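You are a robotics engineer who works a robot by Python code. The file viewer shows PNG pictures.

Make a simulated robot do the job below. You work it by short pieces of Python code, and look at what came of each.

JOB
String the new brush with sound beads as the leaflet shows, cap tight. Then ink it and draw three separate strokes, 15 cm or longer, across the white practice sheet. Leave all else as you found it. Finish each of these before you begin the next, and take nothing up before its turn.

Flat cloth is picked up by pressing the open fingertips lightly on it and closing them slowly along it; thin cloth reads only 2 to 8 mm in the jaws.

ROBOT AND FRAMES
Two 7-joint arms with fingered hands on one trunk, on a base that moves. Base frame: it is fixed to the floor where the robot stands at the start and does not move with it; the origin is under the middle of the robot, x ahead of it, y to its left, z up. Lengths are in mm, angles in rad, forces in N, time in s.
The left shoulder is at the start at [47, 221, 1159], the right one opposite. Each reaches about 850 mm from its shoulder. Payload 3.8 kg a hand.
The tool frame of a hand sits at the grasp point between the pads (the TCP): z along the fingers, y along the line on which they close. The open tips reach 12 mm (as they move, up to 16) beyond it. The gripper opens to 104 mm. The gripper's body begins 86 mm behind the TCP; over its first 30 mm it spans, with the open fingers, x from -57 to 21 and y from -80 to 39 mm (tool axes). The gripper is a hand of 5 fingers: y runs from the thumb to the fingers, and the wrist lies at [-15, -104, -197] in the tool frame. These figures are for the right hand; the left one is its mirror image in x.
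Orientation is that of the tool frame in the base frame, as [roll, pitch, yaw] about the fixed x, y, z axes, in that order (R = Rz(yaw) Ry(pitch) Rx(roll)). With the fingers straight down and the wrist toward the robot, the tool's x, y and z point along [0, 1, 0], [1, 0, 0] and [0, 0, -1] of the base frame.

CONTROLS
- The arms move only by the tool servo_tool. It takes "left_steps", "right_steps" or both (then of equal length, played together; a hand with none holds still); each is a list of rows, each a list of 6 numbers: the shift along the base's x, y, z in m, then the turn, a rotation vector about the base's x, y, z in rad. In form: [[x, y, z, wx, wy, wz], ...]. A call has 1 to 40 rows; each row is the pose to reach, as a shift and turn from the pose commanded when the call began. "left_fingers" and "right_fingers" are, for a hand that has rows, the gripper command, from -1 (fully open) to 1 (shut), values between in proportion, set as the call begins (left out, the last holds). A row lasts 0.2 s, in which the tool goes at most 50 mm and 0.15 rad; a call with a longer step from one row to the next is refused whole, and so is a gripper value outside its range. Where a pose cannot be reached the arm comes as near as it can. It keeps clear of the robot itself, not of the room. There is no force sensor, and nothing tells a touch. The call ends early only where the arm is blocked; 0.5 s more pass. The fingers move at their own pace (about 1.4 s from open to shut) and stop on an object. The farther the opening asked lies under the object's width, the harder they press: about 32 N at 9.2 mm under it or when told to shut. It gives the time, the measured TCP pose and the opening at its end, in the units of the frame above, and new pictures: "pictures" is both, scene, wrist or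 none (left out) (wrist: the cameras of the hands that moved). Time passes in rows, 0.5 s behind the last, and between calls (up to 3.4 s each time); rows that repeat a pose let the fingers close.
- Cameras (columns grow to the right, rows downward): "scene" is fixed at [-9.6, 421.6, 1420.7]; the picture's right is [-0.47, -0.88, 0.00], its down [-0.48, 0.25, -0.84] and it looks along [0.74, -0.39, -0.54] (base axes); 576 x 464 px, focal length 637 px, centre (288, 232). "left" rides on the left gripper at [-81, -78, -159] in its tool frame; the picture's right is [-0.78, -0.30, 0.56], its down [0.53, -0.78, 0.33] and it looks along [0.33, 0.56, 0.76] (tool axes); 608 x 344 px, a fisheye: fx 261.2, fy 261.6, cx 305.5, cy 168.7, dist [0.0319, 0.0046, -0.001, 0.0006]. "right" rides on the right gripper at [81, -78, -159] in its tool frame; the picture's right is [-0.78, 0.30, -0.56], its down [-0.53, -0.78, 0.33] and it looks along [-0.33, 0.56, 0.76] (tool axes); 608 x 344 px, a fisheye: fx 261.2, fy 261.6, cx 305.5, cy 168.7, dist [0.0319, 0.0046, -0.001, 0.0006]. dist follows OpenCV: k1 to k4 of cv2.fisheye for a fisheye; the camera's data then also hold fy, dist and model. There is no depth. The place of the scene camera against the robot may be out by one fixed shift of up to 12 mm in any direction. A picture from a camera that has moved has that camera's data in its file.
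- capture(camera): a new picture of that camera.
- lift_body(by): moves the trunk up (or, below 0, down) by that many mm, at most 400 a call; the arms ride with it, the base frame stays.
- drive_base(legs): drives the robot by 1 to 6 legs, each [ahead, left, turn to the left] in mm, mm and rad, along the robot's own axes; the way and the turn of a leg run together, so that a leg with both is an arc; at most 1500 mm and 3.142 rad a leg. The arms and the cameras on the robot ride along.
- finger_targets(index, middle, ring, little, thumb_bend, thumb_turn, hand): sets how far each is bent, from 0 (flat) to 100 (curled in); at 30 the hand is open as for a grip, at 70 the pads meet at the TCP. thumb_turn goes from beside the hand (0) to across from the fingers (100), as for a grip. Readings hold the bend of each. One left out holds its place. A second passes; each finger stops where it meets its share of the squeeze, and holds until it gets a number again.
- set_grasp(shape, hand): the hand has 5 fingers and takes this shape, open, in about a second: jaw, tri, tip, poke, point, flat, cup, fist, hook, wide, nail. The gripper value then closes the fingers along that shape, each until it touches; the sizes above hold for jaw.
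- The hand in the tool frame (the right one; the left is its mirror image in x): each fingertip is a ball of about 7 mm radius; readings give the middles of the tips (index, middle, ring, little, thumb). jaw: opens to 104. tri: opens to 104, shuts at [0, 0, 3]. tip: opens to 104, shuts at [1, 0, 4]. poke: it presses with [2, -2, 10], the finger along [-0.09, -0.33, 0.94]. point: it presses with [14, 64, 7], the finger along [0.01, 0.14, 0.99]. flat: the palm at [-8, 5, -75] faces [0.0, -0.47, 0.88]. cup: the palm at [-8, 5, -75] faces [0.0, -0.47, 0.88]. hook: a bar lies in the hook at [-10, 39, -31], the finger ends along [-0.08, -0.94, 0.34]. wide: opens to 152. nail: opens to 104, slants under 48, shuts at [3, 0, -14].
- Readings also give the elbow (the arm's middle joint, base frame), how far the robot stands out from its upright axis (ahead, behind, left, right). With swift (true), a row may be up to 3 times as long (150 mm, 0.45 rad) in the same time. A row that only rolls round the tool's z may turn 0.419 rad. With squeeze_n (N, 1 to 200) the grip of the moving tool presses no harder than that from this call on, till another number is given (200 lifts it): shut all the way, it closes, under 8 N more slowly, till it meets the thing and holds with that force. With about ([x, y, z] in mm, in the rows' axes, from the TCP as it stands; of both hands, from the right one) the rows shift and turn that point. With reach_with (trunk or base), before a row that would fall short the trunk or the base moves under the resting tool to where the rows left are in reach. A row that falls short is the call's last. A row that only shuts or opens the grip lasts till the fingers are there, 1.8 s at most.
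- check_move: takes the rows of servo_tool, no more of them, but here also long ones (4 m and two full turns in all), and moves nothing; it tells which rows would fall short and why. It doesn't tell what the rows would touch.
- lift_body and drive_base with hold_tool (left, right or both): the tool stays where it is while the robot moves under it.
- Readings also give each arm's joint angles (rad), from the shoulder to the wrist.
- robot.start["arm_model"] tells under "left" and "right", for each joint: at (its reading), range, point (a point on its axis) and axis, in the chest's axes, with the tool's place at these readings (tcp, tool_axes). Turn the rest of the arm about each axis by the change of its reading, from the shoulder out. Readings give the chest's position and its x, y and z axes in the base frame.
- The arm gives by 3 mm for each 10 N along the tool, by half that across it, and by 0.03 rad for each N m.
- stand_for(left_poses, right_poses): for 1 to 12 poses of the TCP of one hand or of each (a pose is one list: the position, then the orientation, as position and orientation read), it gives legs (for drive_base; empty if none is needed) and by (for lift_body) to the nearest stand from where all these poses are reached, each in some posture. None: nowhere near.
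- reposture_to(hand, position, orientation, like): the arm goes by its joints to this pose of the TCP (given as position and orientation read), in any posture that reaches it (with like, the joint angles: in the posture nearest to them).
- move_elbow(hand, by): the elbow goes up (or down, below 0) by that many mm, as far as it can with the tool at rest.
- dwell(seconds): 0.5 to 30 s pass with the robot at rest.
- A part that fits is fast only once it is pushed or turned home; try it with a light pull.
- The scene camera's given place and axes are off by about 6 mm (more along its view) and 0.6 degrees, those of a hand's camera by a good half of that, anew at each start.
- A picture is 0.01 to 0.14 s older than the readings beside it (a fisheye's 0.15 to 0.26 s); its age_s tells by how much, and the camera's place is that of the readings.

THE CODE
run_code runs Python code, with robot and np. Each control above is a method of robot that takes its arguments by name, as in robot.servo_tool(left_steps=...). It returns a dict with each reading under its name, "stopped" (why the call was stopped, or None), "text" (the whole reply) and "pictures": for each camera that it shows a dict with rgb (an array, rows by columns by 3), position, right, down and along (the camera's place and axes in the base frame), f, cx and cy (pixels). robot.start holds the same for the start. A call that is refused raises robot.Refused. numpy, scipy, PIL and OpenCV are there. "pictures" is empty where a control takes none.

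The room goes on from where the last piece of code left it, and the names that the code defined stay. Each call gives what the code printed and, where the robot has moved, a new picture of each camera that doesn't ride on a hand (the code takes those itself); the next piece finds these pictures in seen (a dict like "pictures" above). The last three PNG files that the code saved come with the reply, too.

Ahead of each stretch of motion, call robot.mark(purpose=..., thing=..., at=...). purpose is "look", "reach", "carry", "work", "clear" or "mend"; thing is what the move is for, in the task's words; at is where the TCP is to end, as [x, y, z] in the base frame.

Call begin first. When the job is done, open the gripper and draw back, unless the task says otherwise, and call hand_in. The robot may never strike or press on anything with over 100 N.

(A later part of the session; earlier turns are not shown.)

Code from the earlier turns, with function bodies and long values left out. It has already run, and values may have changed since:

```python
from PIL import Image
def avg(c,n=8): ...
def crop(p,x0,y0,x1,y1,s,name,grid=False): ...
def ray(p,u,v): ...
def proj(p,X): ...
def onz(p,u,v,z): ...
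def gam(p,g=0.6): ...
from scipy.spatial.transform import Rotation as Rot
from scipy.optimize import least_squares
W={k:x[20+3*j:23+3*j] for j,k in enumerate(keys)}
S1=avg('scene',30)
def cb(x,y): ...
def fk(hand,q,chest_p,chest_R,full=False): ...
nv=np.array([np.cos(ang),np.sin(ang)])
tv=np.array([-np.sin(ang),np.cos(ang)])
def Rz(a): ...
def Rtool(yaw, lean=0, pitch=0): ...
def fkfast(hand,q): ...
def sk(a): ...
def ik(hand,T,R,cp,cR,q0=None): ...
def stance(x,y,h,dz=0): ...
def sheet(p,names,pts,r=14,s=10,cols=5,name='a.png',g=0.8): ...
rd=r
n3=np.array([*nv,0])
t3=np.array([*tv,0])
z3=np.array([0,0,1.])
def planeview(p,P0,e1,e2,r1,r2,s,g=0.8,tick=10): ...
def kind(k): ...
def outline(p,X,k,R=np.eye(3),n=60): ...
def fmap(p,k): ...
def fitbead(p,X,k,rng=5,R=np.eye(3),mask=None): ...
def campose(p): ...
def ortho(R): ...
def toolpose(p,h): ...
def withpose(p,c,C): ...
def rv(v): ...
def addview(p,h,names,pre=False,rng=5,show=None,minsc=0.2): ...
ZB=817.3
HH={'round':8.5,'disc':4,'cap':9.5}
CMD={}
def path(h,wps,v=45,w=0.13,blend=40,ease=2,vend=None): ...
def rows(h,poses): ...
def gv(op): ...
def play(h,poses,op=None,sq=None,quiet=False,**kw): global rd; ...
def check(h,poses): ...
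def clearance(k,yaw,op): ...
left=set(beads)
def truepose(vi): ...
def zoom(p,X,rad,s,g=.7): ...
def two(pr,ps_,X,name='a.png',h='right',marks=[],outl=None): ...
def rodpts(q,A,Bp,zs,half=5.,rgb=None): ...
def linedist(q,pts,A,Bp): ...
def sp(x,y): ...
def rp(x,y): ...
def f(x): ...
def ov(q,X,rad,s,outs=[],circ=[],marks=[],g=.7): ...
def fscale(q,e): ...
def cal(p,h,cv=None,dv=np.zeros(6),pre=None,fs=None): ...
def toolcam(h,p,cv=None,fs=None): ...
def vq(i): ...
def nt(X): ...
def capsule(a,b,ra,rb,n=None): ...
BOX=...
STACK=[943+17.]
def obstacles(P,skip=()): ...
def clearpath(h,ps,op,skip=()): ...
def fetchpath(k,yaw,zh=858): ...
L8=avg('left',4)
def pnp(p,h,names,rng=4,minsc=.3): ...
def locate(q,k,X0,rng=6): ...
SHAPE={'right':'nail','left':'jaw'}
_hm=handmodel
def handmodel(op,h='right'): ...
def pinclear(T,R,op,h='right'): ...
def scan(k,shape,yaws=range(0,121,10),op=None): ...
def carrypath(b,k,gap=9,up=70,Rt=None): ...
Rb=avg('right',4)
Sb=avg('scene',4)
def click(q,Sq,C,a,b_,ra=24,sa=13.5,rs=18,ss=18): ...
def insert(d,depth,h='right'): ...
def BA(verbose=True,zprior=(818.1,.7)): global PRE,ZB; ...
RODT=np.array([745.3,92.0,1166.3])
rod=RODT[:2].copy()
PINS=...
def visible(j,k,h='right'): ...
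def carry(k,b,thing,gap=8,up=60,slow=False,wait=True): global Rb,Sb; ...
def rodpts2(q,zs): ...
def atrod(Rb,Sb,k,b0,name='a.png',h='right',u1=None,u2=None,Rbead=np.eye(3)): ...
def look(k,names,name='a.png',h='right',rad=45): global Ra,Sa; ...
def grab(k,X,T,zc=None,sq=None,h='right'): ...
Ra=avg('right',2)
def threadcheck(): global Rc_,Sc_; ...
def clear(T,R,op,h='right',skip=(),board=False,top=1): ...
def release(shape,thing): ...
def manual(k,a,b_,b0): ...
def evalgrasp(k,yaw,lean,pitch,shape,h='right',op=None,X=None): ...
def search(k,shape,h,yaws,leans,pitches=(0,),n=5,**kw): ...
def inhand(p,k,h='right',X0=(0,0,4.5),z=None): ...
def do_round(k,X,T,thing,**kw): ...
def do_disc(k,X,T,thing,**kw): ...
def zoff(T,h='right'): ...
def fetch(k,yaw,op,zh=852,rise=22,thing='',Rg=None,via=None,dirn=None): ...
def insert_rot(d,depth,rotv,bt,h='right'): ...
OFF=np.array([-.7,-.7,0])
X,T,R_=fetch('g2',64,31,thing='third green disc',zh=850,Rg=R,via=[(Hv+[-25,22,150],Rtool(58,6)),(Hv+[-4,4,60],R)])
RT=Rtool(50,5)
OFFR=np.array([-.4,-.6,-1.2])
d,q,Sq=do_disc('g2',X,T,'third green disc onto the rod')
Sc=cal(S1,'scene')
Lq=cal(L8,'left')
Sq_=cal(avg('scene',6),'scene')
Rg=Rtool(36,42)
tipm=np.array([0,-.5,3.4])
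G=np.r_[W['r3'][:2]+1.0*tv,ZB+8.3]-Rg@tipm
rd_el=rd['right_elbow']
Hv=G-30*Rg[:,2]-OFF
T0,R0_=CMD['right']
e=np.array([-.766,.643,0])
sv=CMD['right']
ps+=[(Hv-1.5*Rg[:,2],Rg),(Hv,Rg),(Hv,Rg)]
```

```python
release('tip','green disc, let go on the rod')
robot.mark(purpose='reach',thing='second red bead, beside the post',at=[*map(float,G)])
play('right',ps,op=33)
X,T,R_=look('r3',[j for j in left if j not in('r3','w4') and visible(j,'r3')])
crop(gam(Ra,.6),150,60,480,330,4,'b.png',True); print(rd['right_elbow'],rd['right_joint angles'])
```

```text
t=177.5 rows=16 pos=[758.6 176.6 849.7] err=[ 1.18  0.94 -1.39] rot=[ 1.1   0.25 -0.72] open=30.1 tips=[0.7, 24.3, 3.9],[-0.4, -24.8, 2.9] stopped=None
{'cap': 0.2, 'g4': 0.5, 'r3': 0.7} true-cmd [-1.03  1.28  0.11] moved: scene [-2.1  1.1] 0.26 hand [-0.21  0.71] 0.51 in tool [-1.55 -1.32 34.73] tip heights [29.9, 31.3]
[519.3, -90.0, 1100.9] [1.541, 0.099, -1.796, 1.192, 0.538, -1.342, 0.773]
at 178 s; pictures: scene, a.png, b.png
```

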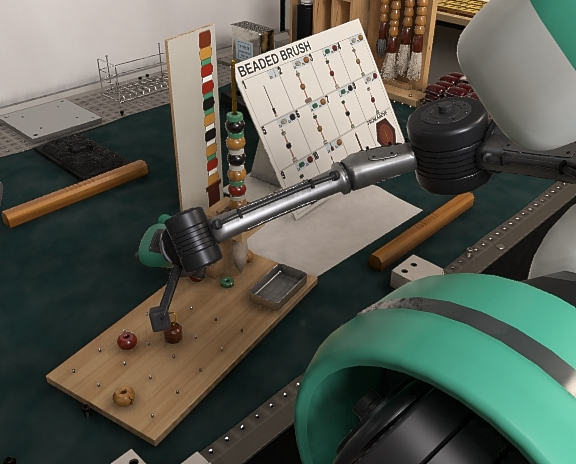

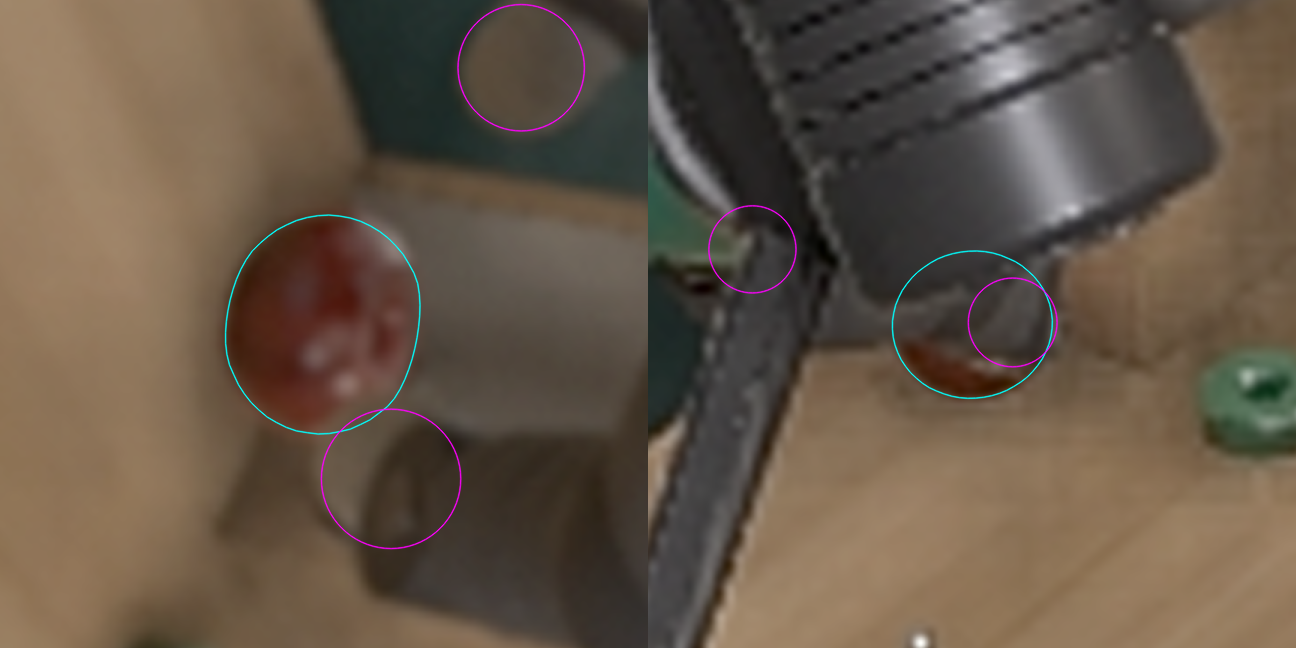

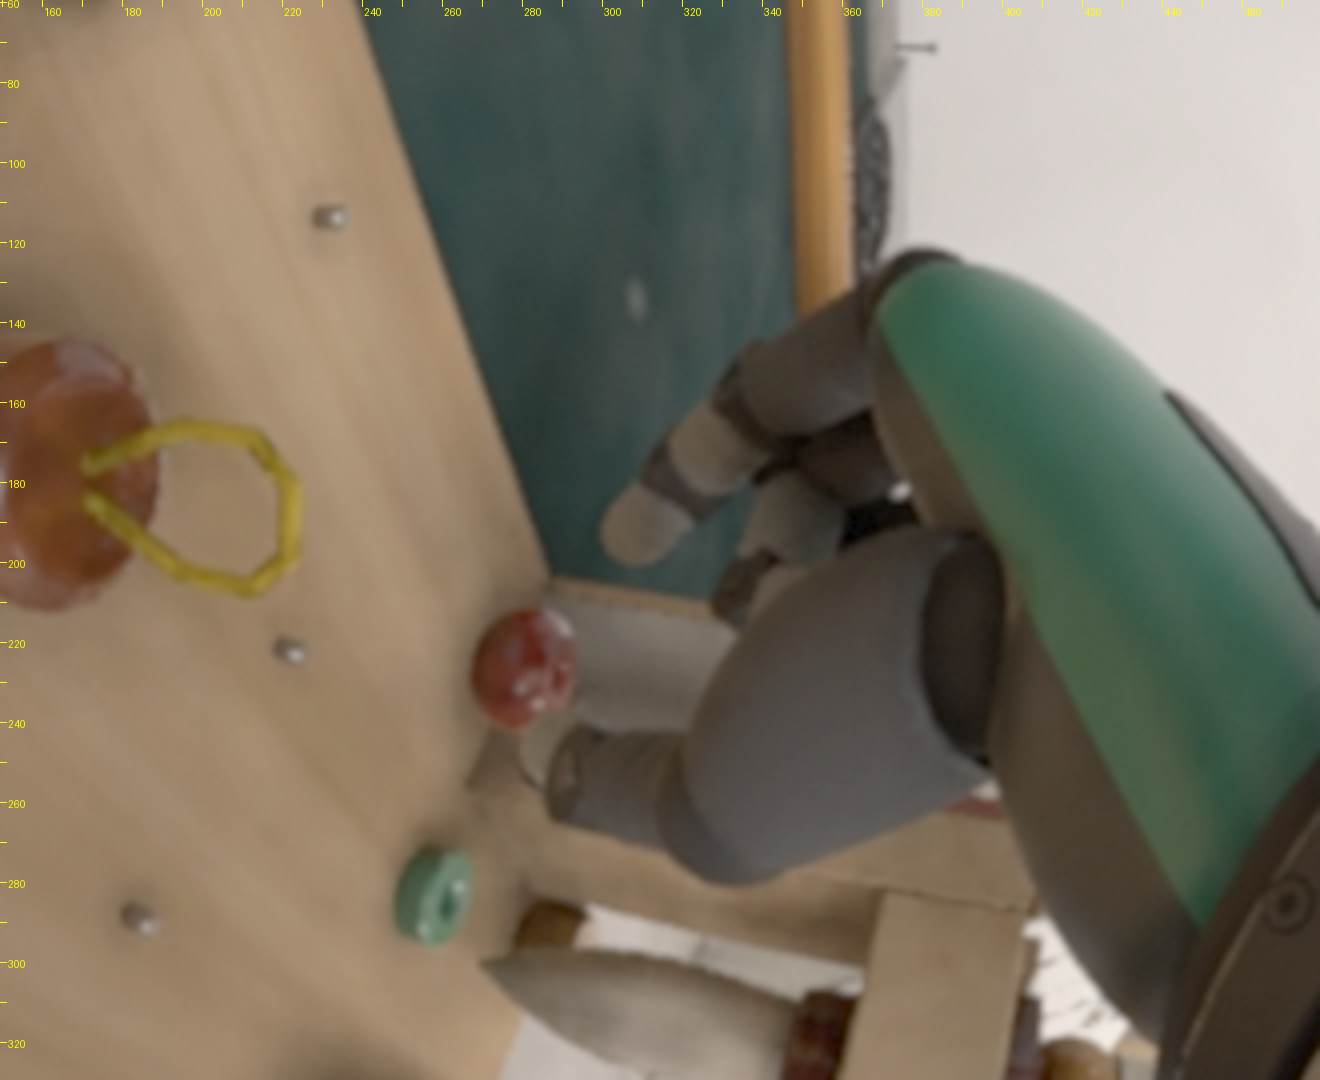

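```python
off=(T-CMD['right'][0])*.7+.3*(np.array(rd['right_position'])-CMD['right'][0]); off[2]=zoff(T)
Gc=G-off+np.r_[(X-W['r3'])[:2]*.5,-.3]; H0=CMD['right'][0]; print(Gc-H0)
play('right',[(H0+(Gc-H0)*t,Rg) for t in(.25,.55,.82,.96,1,1)])
X,T,R_=look('r3',['g4','cap'],rad=36)
```

```text
[ 11.36 -17.76 -21.95]
t=178.8 rows=6 pos=[771.  157.9 829. ] err=[ 2.22 -0.   -0.15] rot=[ 1.1   0.25 -0.72] open=30.1 tips=[0.7, 24.3, 3.9],[-0.4, -24.8, 2.9] stopped=None
{'g4': 0.2, 'cap': 0.1, 'r3': 1.4} true-cmd [-0.37  1.18  0.48] moved: scene [-4.77  3.39] 0.09 hand [-0.89 -0.75] 0.46 in tool [-0.63 -1.95  4.81] tip heights [8.3, 9.8]
at 179 s; pictures: scene, a.png
```

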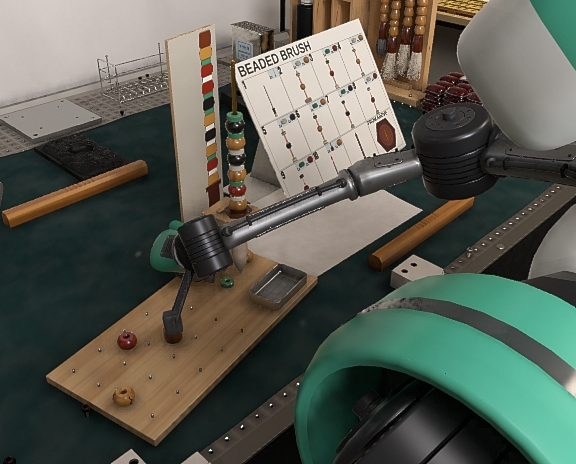

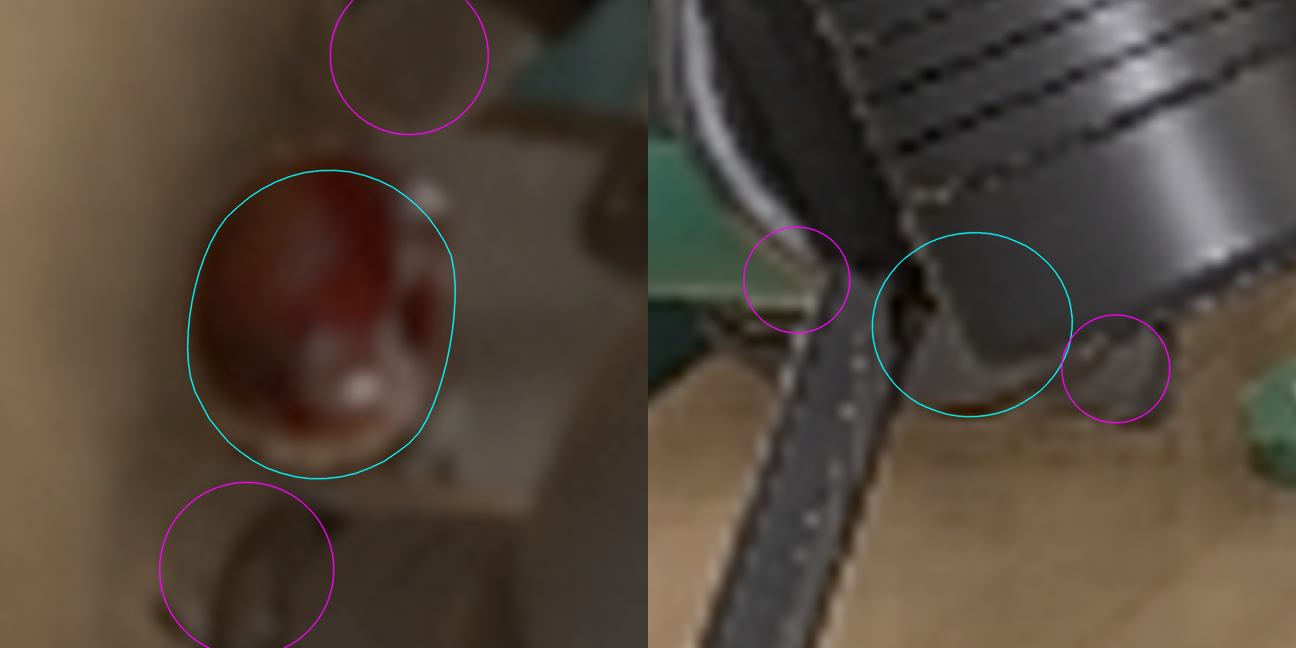

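```python
r=play('right',[tuple(CMD['right'])],op=0,sq=8); Ra=avg('right',3); b,s=inhand(Ra,'r3',X0=(0,0,4.2)); print(b,s)
assert 19<r['right_opening']<27
b=np.array([0,.5,4.2]) if np.linalg.norm(b-[0,0,4.2])>3 else b
def carry(k,b,thing,gap=8,up=60,slow=False,first=None,via=None):
    global Rb,Sb
    left.discard(k); H=RODT+[0,0,gap+HH[kind(k)]]-RT@b-OFFR; T0,R0_=CMD['right']; zt=H[2]+32
    ps=[(T0+[0,0,z],R0_) for z in((6,14) if slow else (6,))] if first is None else [(T0+f_,R0_) for f_ in first]
    sv=CMD['right']; CMD['right']=list(ps[-1])
    mid=[(T0+[0,0,up],R0_),(np.r_[H[:2]+[-85,72],zt],RT)] if via is None else via(H,zt)
    ps+=path('right',mid+[(np.r_[H[:2],zt],RT),(H+[0,0,9],RT)],blend=[35]+[55]*(len(mid)-1)+[16]); CMD['right']=sv
    ps+=[(H+[0,0,2],RT),(H,RT),(H,RT)]
    c=clearpath('right',ps,24); print('clear',min(c[1:-3])); assert min(c[1:-3])[0]>2
    ch=check('right',ps); assert ch.startswith('every'),ch
    robot.mark(purpose='carry',thing=thing,at=[745.,92.,float(H[2]-25)])
    r=play('right',ps)
    Rb=avg('right',4); Sb=avg('scene',4)
    return atrod(Rb,Sb,k,b)
RT=Rtool(50,42); OFFR=np.array([-.6,-.6,-.5]); T0=CMD['right'][0]; zb=-Rg[:,2]
d,q,Sq=carry('r3',b,'second red bead onto the rod',first=[3*zb+[0,0,3],12*zb+[0,0,6]],via=lambda H,zt:[(T0+60*zb+[0,0,30],Rg),(np.r_[H[:2]+[-65,75],zt],RT)])
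```

```text
t=179.6 rows=1 pos=[770.9 158.  828.9] err=[ 2.12  0.1  -0.25] rot=[ 1.1   0.25 -0.72] open=19.2 tips=[-0.1, 18.1, 5.0],[0.4, -19.9, 2.5] stopped=None
[-1.25  1.3   5.32] 0.5065535751908649
clear (7.9, 'post', 'thumb')
t=183.4 rows=18 pos=[ 743.2   92.9 1185.9] err=[ 1.57 -1.59 -0.52] rot=[ 1.01  0.51 -3.06] open=21.9 tips=[0.1, 16.4, 3.8],[0.4, -19.9, 2.5] stopped=None
true-cmd [-0.23 -2.53 -1.89] rod lean [-0.12 -0.28] bead-rod [-0.09 -1.69 15.31] in tool [-1.09  0.9   4.89] err [-0.16  0.13] [-0.21 -0.13] scores 0.53 0.68 3 8 12
at 183 s; pictures: scene, a.png
```

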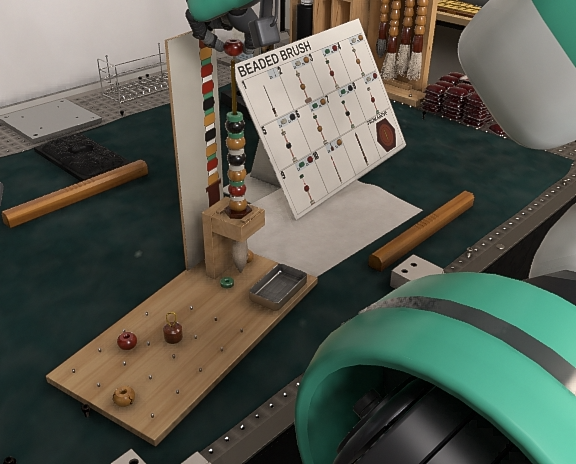

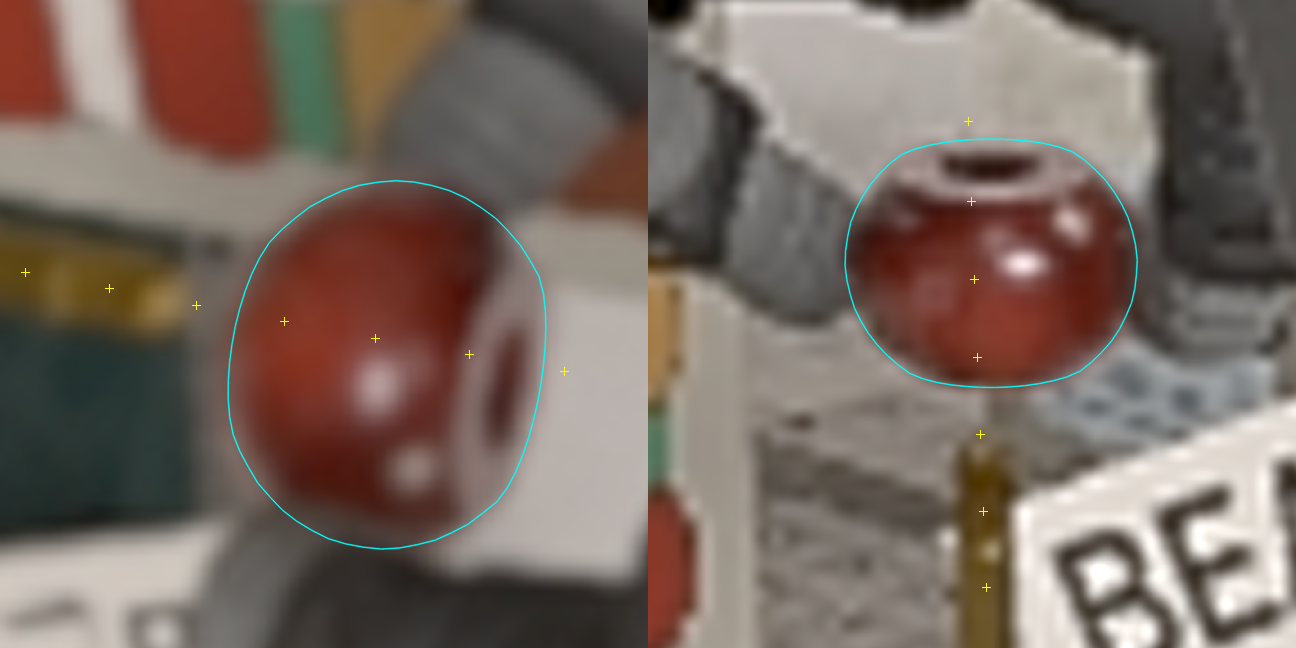

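```python
insert([.1,1.3],d[2]+14); threadcheck(); STACK[0]+=17
Lq_=avg('left',8); crop(gam(Lq_,.45),500,0,570,40,14,'b.png',True)
```

```text
t=184.8 rows=5 pos=[ 743.1   94.6 1157.5] err=[ 1.37 -1.19  0.39] rot=[ 0.77 -3.22 -3.05] open=21.9 tips=[0.1, 16.4, 3.8],[0.4, -19.9, 2.5] stopped=None
at 185 s; pictures: scene, a.png, b.png
```

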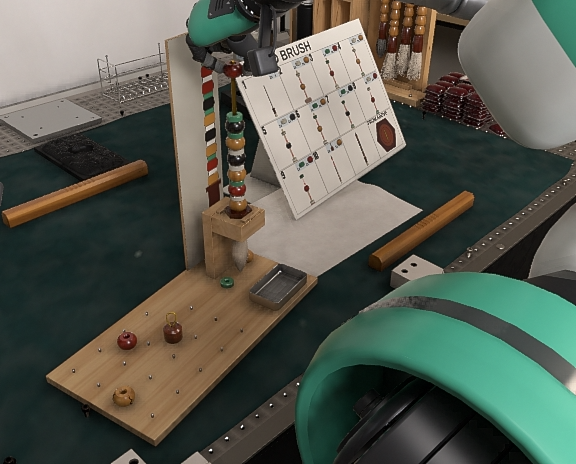

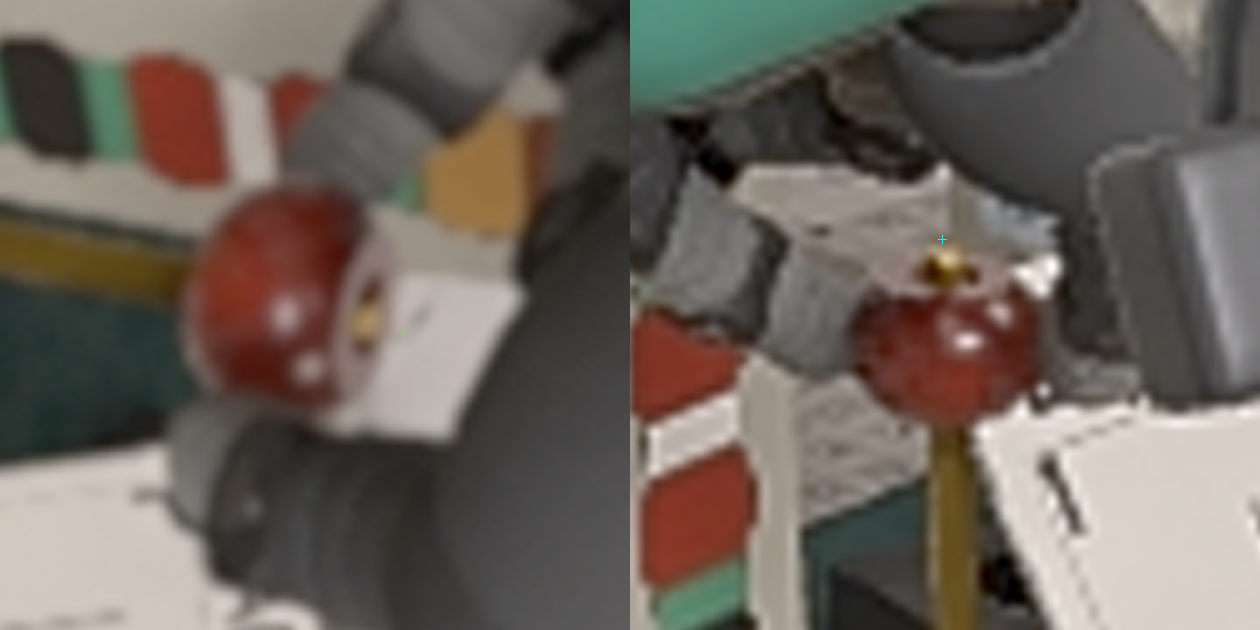

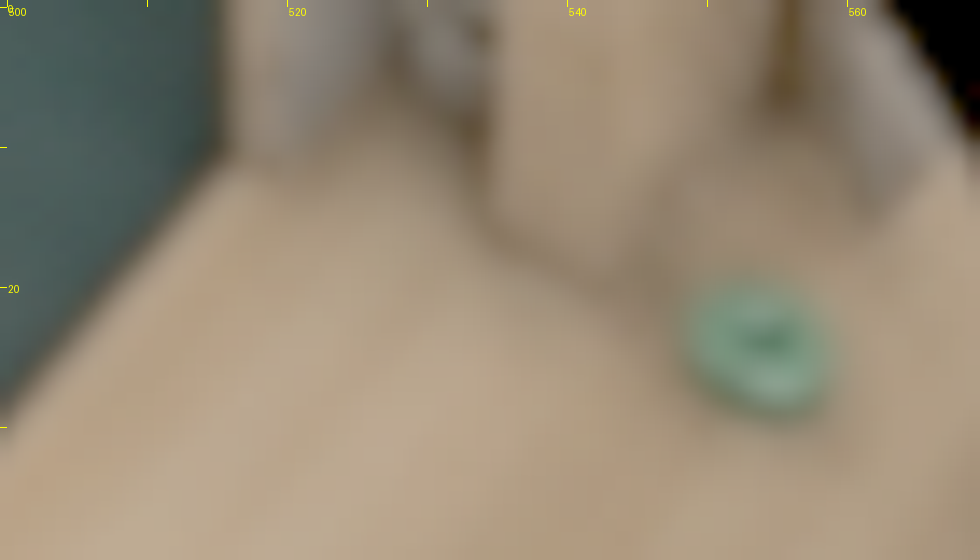

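```python
release('nail','red bead, let go on the rod')
Lq=cal(Lq_,'left'); a=onz(Lq,534.3,2.0,ZB+6.5); g=onz(Lq,554.2,23.2,ZB+6.5); print(nt(a),nt(g),nt(a-g+W['g4']))
W['w4']=a-g+W['g4']; W['w4'][2]=ZB+4
robot.mark(purpose='reach',thing='last white disc, in the slot behind the post',at=[*map(float,W['w4'][:2]),835.])
r=robot.set_grasp(shape='point',hand='left'); rd=r; SHAPE['left']='point'
print(r['left_fingertips'],r['left_bend'],r['left_position'],r['left_orientation'],CMD['left'][0])
Lp=avg('left',4); crop(gam(Lp,.55),120,80,420,344,4,'a.png',True)
Sp=avg('scene',4); crop(gam(Sp,.7),170,0,300,300,4,'b.png',True)
```

```text
[ 62.3  -3.7 824.5] [  2.6  28.6 824.5] [ 63.1  -2.2 822. ]
[[-12.8, 63.0, 0.8], [9.0, -6.8, -53.9], [24.9, -10.0, -56.7], [38.1, -11.0, -61.0], [-18.8, 33.8, -27.6]] [26.0, 98.0, 97.0, 95.0, 98.0, 58.0] [463.3, 529.4, 1049.0] [-3.141, -0.001, 1.843] [ 463.11  529.14 1048.5 ]
at 188 s; pictures: scene, a.png, b.png
```

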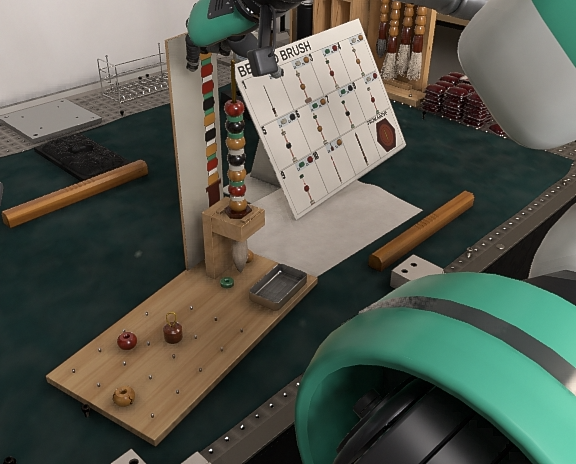

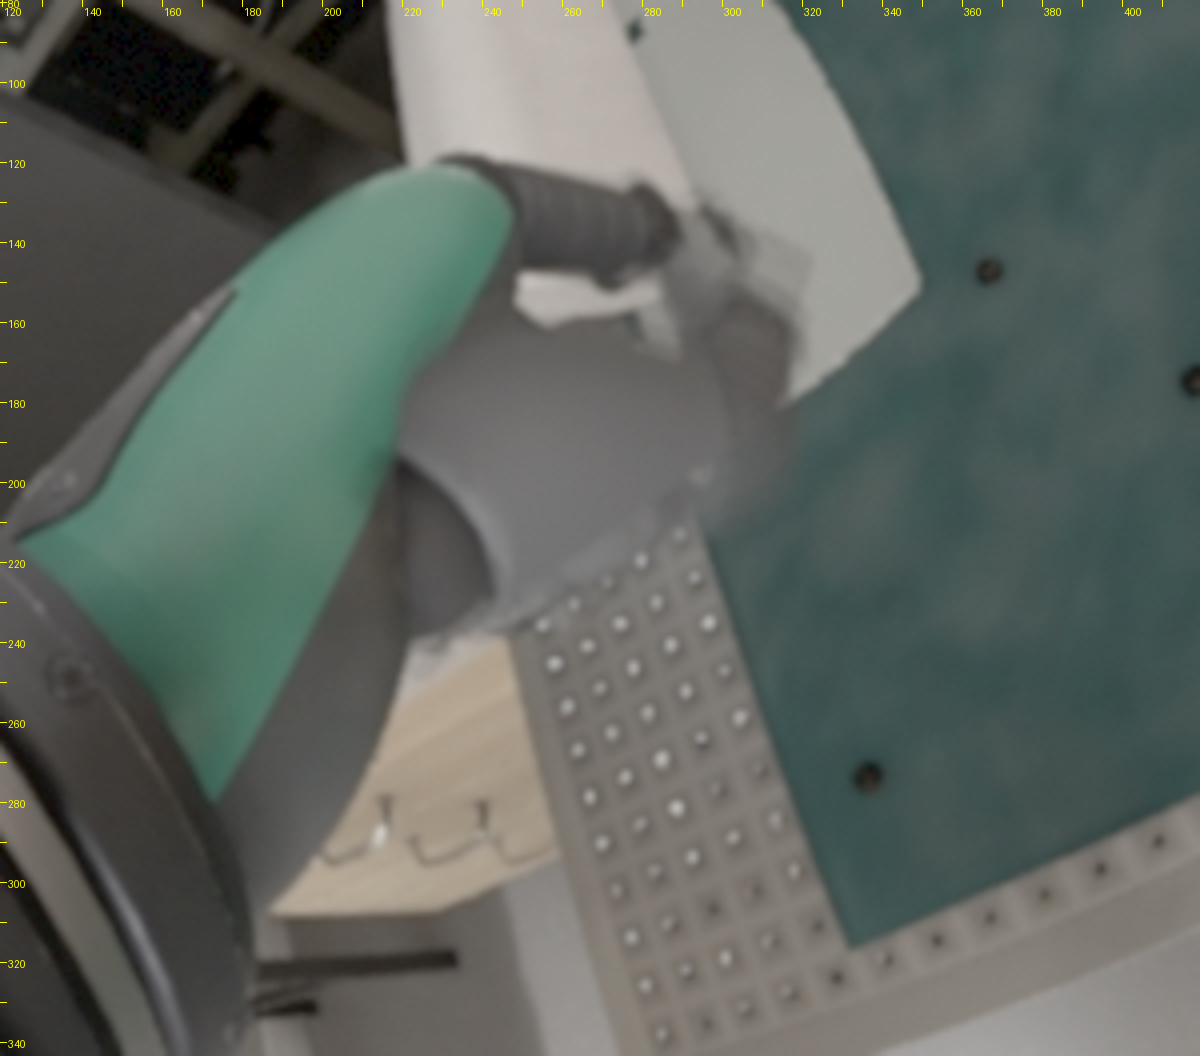

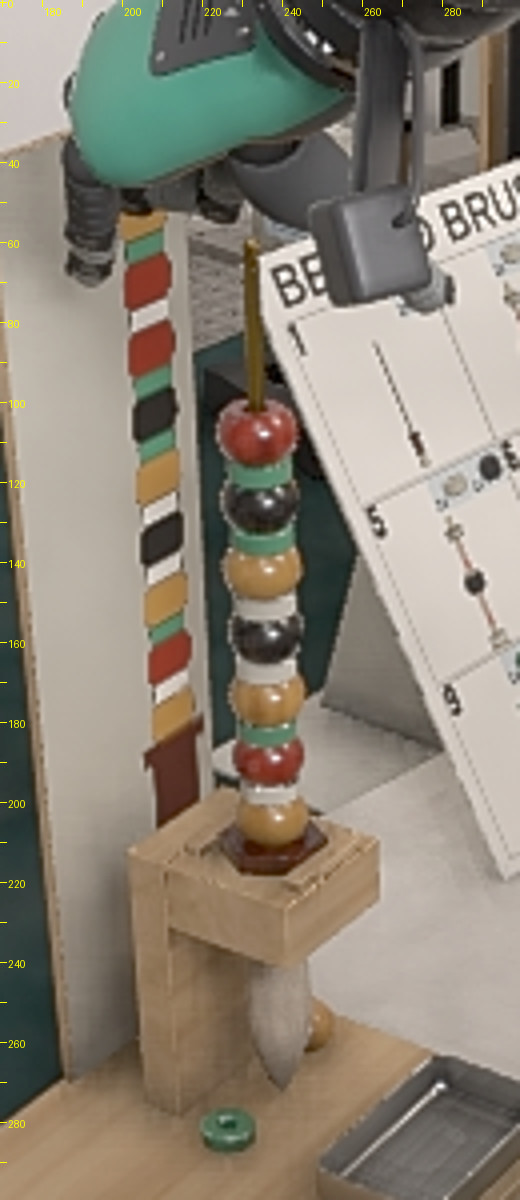

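```python
r=robot.finger_targets(thumb_bend=30,thumb_turn=97,hand='left'); rd=r; print(r['left_fingertips'],r['left_bend'])
_hm2=handmodel
def handmodel(op,h='right'):
    if SHAPE[h]!='point': return _hm2(op,h)
    A,nm=_hm(104,'right'); keep=~np.isin(nm,['index','thumb'])
    I=capsule((13,63,.8),(12.5,58,-12),7.2,8.5)+capsule((12.5,58,-12),(11,47,-38),8.5,9.8)+capsule((11,47,-38),(9,30,-78),9.8,12)
    Th=capsule((0,-58.5,2.4),(0,-56,-17),7.5,10)+capsule((0,-56,-17),(0,-45,-52),10,12)+capsule((0,-45,-52),(2,-35,-73),12,18)+capsule((2,-35,-73),(5,-28,-95),18,16)
    A=np.vstack([A[keep],np.array(I+Th,float)]); nm=np.r_[nm[keep],['index']*len(I),['thumb']*len(Th)]
    if h=='left': A[:,0]*=-1
    return A,nm
PT=np.array([-13,63,.8]); uf=PT-np.array([-9,30,-78.]); uf/=np.linalg.norm(uf)
def Rpoint(lam,psi=0,rho=0):
    lam,psi,rho=np.radians([lam,psi,rho])
    hd=-t3*np.cos(psi)+n3*np.sin(psi); U=hd*np.sin(lam)-z3*np.cos(lam); Dv=n3*np.cos(psi)+t3*np.sin(psi)   # dorsal side
    Dv=Rot.from_rotvec(U*rho).as_matrix()@Dv
    dt=np.array([0,1,0.])-uf*uf[1]; dt/=np.linalg.norm(dt)
    return np.stack([U,Dv,np.cross(U,Dv)],1)@np.stack([uf,dt,np.cross(uf,dt)],1).T
def P3(n,t,z): return np.r_[rod+n*nv+t*tv,z]
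def evalpoint(n,t,R,skip,hz=13):
    T=P3(n,t,ZB+hz)-R@PT; c=clear(T,R,0,'left',skip=skip); A,nm=handmodel(0,'left'); P=A[:,:3]@R.T+T; m=nm!='index'
    return c,round(float((P[m,2]-A[m,3]-ZB).min()))
el=rd['left_elbow']; rd['left_elbow']=[350,420,1000]
out=[]
for lam in(30,35,40,45,50,55):
    for psi in(-10,-5,0,5,10):
        for rho in(-30,-15,0,15,30):
            R=Rpoint(lam,psi,rho); e=[evalpoint(62,t,R,('w4',)) for t in(-2,20,45)]
            out.append((min(min(a[0][0] for a in e),min(a[1] for a in e)-4),lam,psi,rho,e))
out.sort(key=lambda a:-a[0])
for o in out[:10]: print(o)
```

```text
[[-13.3, 58.6, 3.0], [8.5, -6.8, -58.2], [24.7, -10.2, -62.8], [37.1, -10.4, -67.1], [-5.2, -58.0, 1.5]] [29.0, 100.0, 100.0, 100.0, 34.0, 95.0]
(4.0, 50, 0, -15, [((4.0, 'strip', 'index'), 9), ((5.3, 'strip', 'index'), 9), ((9.1, 'strip', 'index'), 9)])
(3.9, 45, 0, -15, [((3.9, 'post', 'curl'), 16), ((5.2, 'strip', 'index'), 16), ((9.1, 'strip', 'index'), 16)])
(3.8, 45, 0, 0, [((3.8, 'strip', 'index'), 12), ((5.2, 'strip', 'index'), 12), ((9.1, 'strip', 'index'), 12)])
(3.8, 45, 0, 15, [((3.8, 'strip', 'index'), 9), ((5.2, 'strip', 'index'), 9), ((9.1, 'strip', 'index'), 9)])
(3.6, 40, 0, 0, [((3.6, 'strip', 'index'), 19), ((5.1, 'strip', 'index'), 19), ((9.1, 'strip', 'index'), 19)])
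(3.6, 40, 0, 15, [((3.6, 'strip', 'index'), 14), ((5.1, 'strip', 'index'), 14), ((9.1, 'strip', 'index'), 14)])
(3.2, 35, 0, 0, [((3.2, 'strip', 'index'), 27), ((5.0, 'strip', 'index'), 27), ((9.1, 'strip', 'index'), 27)])
(3.2, 35, 0, 15, [((3.2, 'strip', 'index'), 19), ((5.0, 'strip', 'index'), 19), ((9.1, 'strip', 'index'), 19)])
(3.2, 50, 5, -15, [((3.2, 'post', 'index'), 9), ((6.6, 'post', 'index'), 9), ((9.1, 'strip', 'index'), 9)])
(3.0, 45, 5, 0, [((3.0, 'post', 'index'), 12), ((6.4, 'post', 'index'), 12), ((9.1, 'strip', 'index'), 12)])
at 192 s; pictures: scene
```

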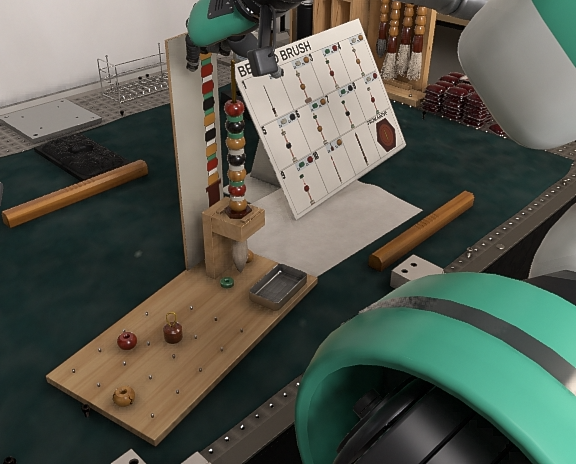

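```python
rd['left_elbow']=el
PT=np.array([-13.3,58.8,3.]); uf=PT-np.array([-9,30,-78.]); uf/=np.linalg.norm(uf)
RP=Rpoint(42,3,0)
pre=P3(60,85,ZB+42)-RP@PT
ps=path('left',[(pre+60*t3+[0,0,70],RP),(pre+5*t3+[0,0,5],RP)],blend=50); ps+=[(pre+t3+[0,0,1],RP),(pre,RP),(pre,RP)]
print(clearpath('left',ps,0,skip=('w4',))); ch=check('left',ps+[(P3(62,-2,ZB+11)-RP@PT,RP)]); print(ch)
assert ch.startswith('every')
robot.mark(purpose='reach',thing='last white disc, in the slot behind the post',at=[*map(float,P3(62,-2,ZB+13)-RP@PT)])
r=play('left',ps); print(r['left_elbow'],r['left_joint angles'])
La=avg('left',6); Sa=avg('scene',4); Ra=avg('right',3)
crop(gam(La,.55),150,40,470,300,4,'a.png',True); crop(gam(Sa,.6),60,140,290,400,4.5,'b.png',True)
```

```text
[(273.8, 'oX', 'index'), (252.1, 'oX', 'index'), (221.7, 'oX', 'index'), (194.7, 'oX', 'index'), (172.6, 'oX', 'index'), (155.1, 'oX', 'thumb'), (131.4, 'r1', 'index'), (112.6, 'r1', 'index'), (99.4, 'cap', 'index'), (83.3, 'cap', 'thumb'), (53.9, 'cap', 'curl'), (35.0, 'cap', 'curl'), (27.4, 'cap', 'curl'), (24.6, 'cap', 'curl'), (24.1, 'cap', 'curl'), (24.1, 'cap', 'curl')]
every row is in reach
left fingertips at the last pose, as now bent (base frame): [[802.0, 118.0, 830.0], [732.0, 156.0, 877.0], [723.0, 170.0, 871.0], [718.0, 180.0, 867.0], [688.0, 91.0, 855.0]]
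t=197.2 rows=16 pos=[700.6 188.8 870.2] err=[ 0.48 -0.72  1.79] rot=[ 0.2  -0.51 -6.32] open=104.7 tips=[-13.1, 58.5, 1.7],[-4.4, -60.0, 1.0] stopped=None
[285.4, 359.4, 934.9] [0.745, 0.232, -0.483, 1.511, 0.745, -1.255, 0.843]
at 199 s; pictures: scene, a.png, b.png
```

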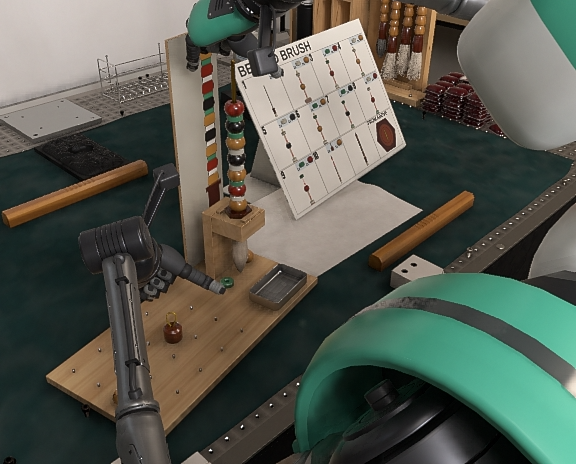

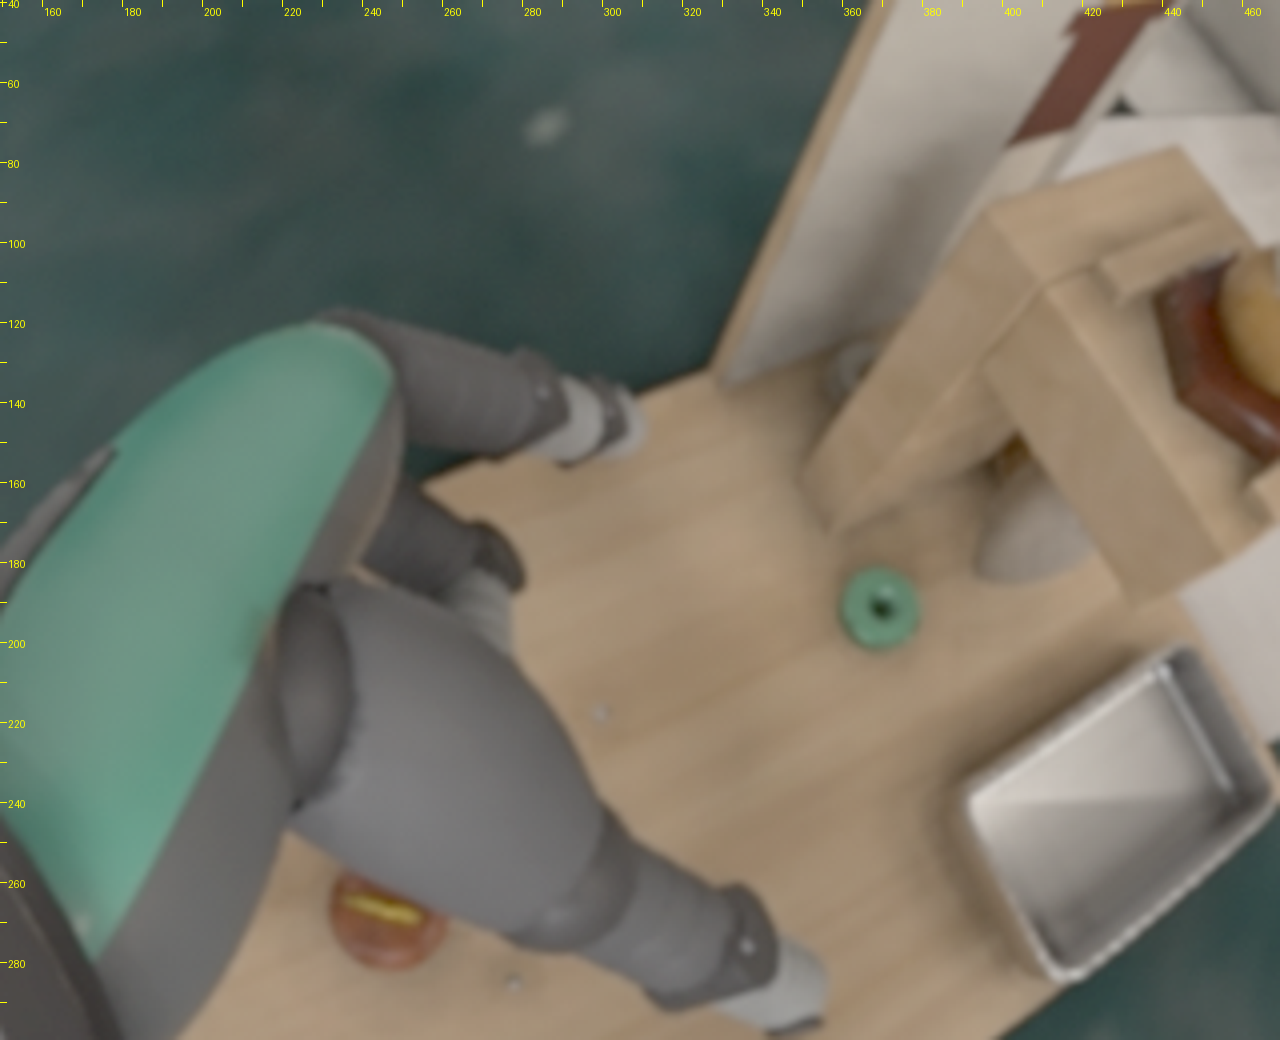

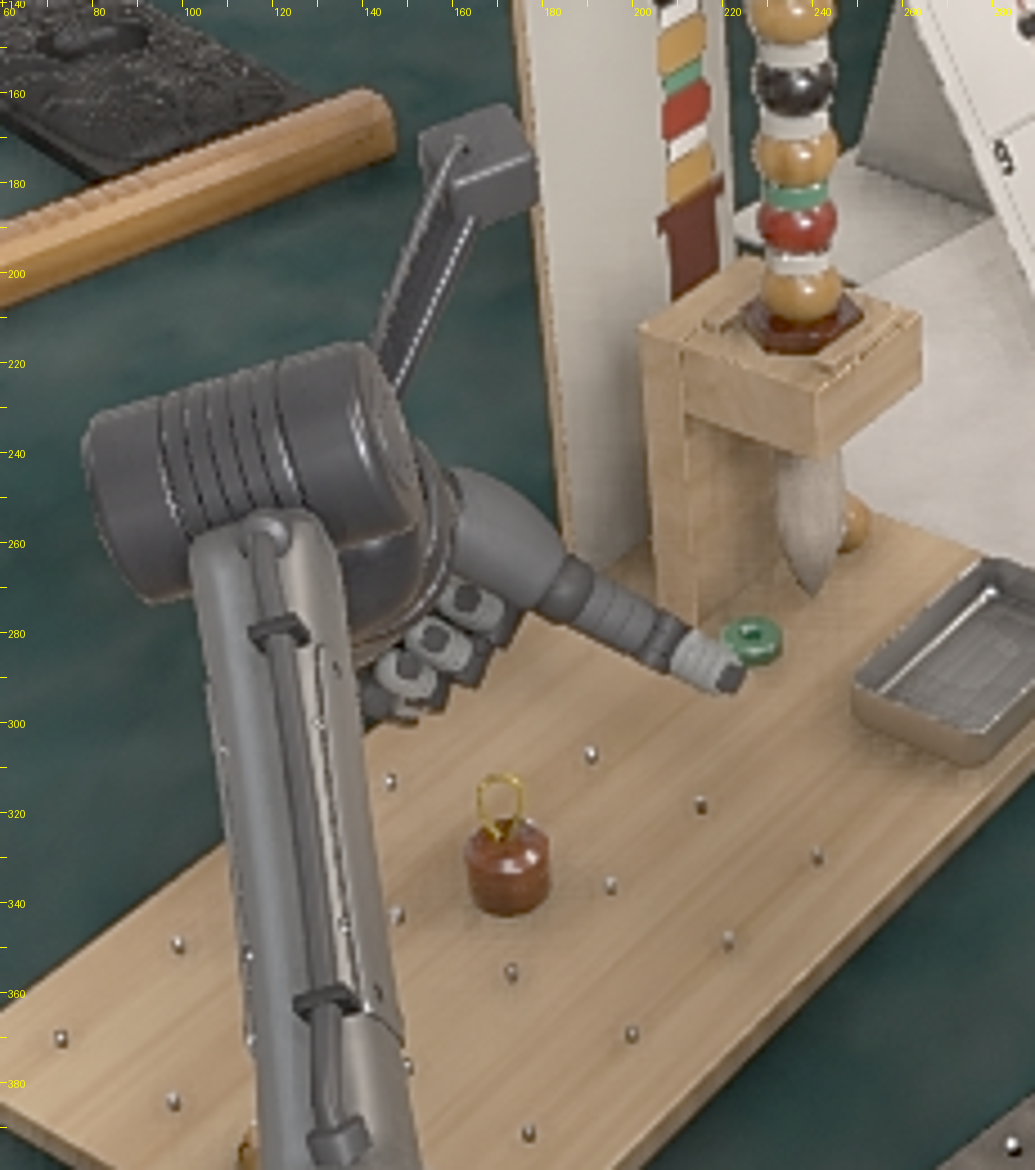

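```python
def la(x,y): return np.array([150+x/4-.5,40+y/4-.5])
q0=cal(La,'left'); ug,s=fitbead(q0,W['g4'],'g4',6); print(ug,s,proj(q0,W['g4']))
pinA=min(PINS,key=lambda p_:np.linalg.norm(nt(p_)[:2]-[7,111])); pinB=min(PINS,key=lambda p_:np.linalg.norm(nt(p_)[:2]-[-39,110]))
F3=np.array([W['g4'],pinA,pinB,P3(76.5,37.5,ZB),P3(28,31,ZB),P3(46.2,31,ZB),P3(46.2,31,937),P3(28,31,937)])
F2=np.array([ug,la(600,712),la(513,984),la(727,385),la(830,530),la(802,470),la(987,208),la(1040,287)]); sg=np.array([.3,.4,.4,1,1,1.2,1.2,1.2])[:,None]
s=least_squares(lambda d:np.r_[d/[2,2,2,6,6,6],((proj(cal(La,'left',None,d),F3)-F2)/sg).ravel()],np.zeros(6),loss='soft_l1'); dL=s.x
q=cal(La,'left',None,dL); print(dL,np.round(proj(q,F3)-F2,1).tolist())
T,R=toolpose(La,'left'); T=T+dL[:3]; R=rv(dL[3:])@R; print('true-cmd',T-CMD['left'][0])
tipW=T+R@PT; print('tip model',nt(tipW),proj(q,tipW),'thumb',proj(q,T+R@[-4.8,-59,1.3]),proj(cal(Sa,'scene'),T+R@[-4.8,-59,1.3]))
print('hole',nt(onz(q,*la(860,371),ZB+5)))
Xw=onz(q,*la(860,371),ZB+5); Xw[2]=ZB+4
Image.fromarray(np.hstack([ov(q,P3(60,20,ZB+10),50,7,[(Xw,'w4')],[(tipW,7)],list(F3),g=.45),ov(cal(Sa,'scene'),T+R@[-4.8,-59,1.3],25,14,[],[(T+R@[-4.8,-59,1.3],7)])])).save('a.png')
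```

```text
[369.48 191.56] 0.6227023345848196 [369.41 192.56]
[-0.68 -0.43  1.82  5.82 24.27 11.2 ] [[-0.1, 0.1], [-0.3, 0.4], [43.5, -23.5], [-0.6, 0.5], [-0.6, 0.5], [-1.5, 0.8], [0.9, -2.7], [2.0, -1.4]]
true-cmd [-1.35 -0.15  3.84]
tip model [ 58.7  86.  862.4] [303.17 146.13] thumb [343.23 284.18] [218.29 286.27]
hole [ 65.5   0.2 823. ]
at 199 s; pictures: a.png
```

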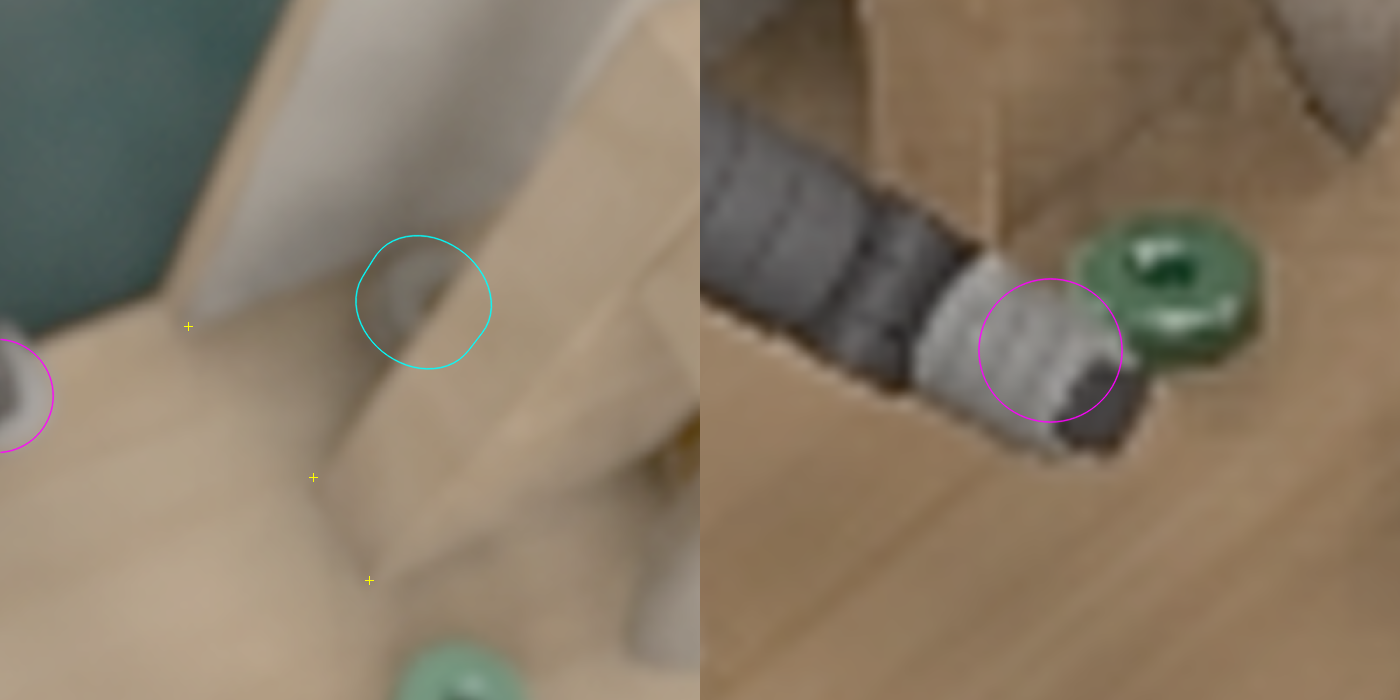

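```python
F3[2]=min(PINS,key=lambda p_:np.linalg.norm(nt(p_)[:2]-[-40,155])); T0,R0_=toolpose(La,'left'); Sq=cal(Sa,'scene'); TH=np.array([-4.8,-59,1.3])
def f_(d): return np.r_[d/[2,2,2,6,6,6],((proj(cal(La,'left',None,d),F3)-F2)/sg).ravel(),(proj(Sq,T0+d[:3]+rv(d[3:])@R0_@TH)-[219.3,288.1])/.8]
dL=least_squares(f_,np.zeros(6),loss='soft_l1').x
q=cal(La,'left',None,dL); print(dL,np.round(proj(q,F3)-F2,1).tolist())
T=T0+dL[:3]; R=rv(dL[3:])@R0_; print('true-cmd',T-CMD['left'][0],proj(Sq,T+R@TH))
tipW=T+R@PT; print('tip model',nt(tipW),proj(q,tipW),'cmd tip',nt(CMD['left'][0]+RP@PT))
ut=np.array([303.5,146.3]); d_=ray(q,*ut); tipV=q['position']+d_*np.linalg.norm(tipW-q['position']); print('tip seen',nt(tipV))
for xy in [(860,371),(868,374)]: print('hole',nt(onz(q,*la(*xy),ZB+5.5)))
Xw=P3(63,-2,ZB+4)
Image.fromarray(ov(q,P3(60,30,ZB+15),55,10,[(Xw,'w4')],[(tipW,7)],list(F3),g=.45)).save('a.png')
```

```text
[-1.1  -0.03  0.69  3.24  6.9   3.76] [[0.0, -0.0], [0.0, 0.7], [-0.0, -0.4], [-1.2, 1.0], [-0.7, 0.6], [-1.8, 1.0], [0.4, -4.6], [1.7, -3.8]]
true-cmd [-1.77  0.25  2.71] [218.05 287.95]
tip model [ 58.5  86.1 862.3] [303.17 146.13] cmd tip [ 60.  85. 860.]
tip seen [ 58.2  85.8 862.3]
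hole [ 65.3  -0.4 823.5]
hole [ 63.7  -2.2 823.5]
at 199 s; pictures: a.png
```

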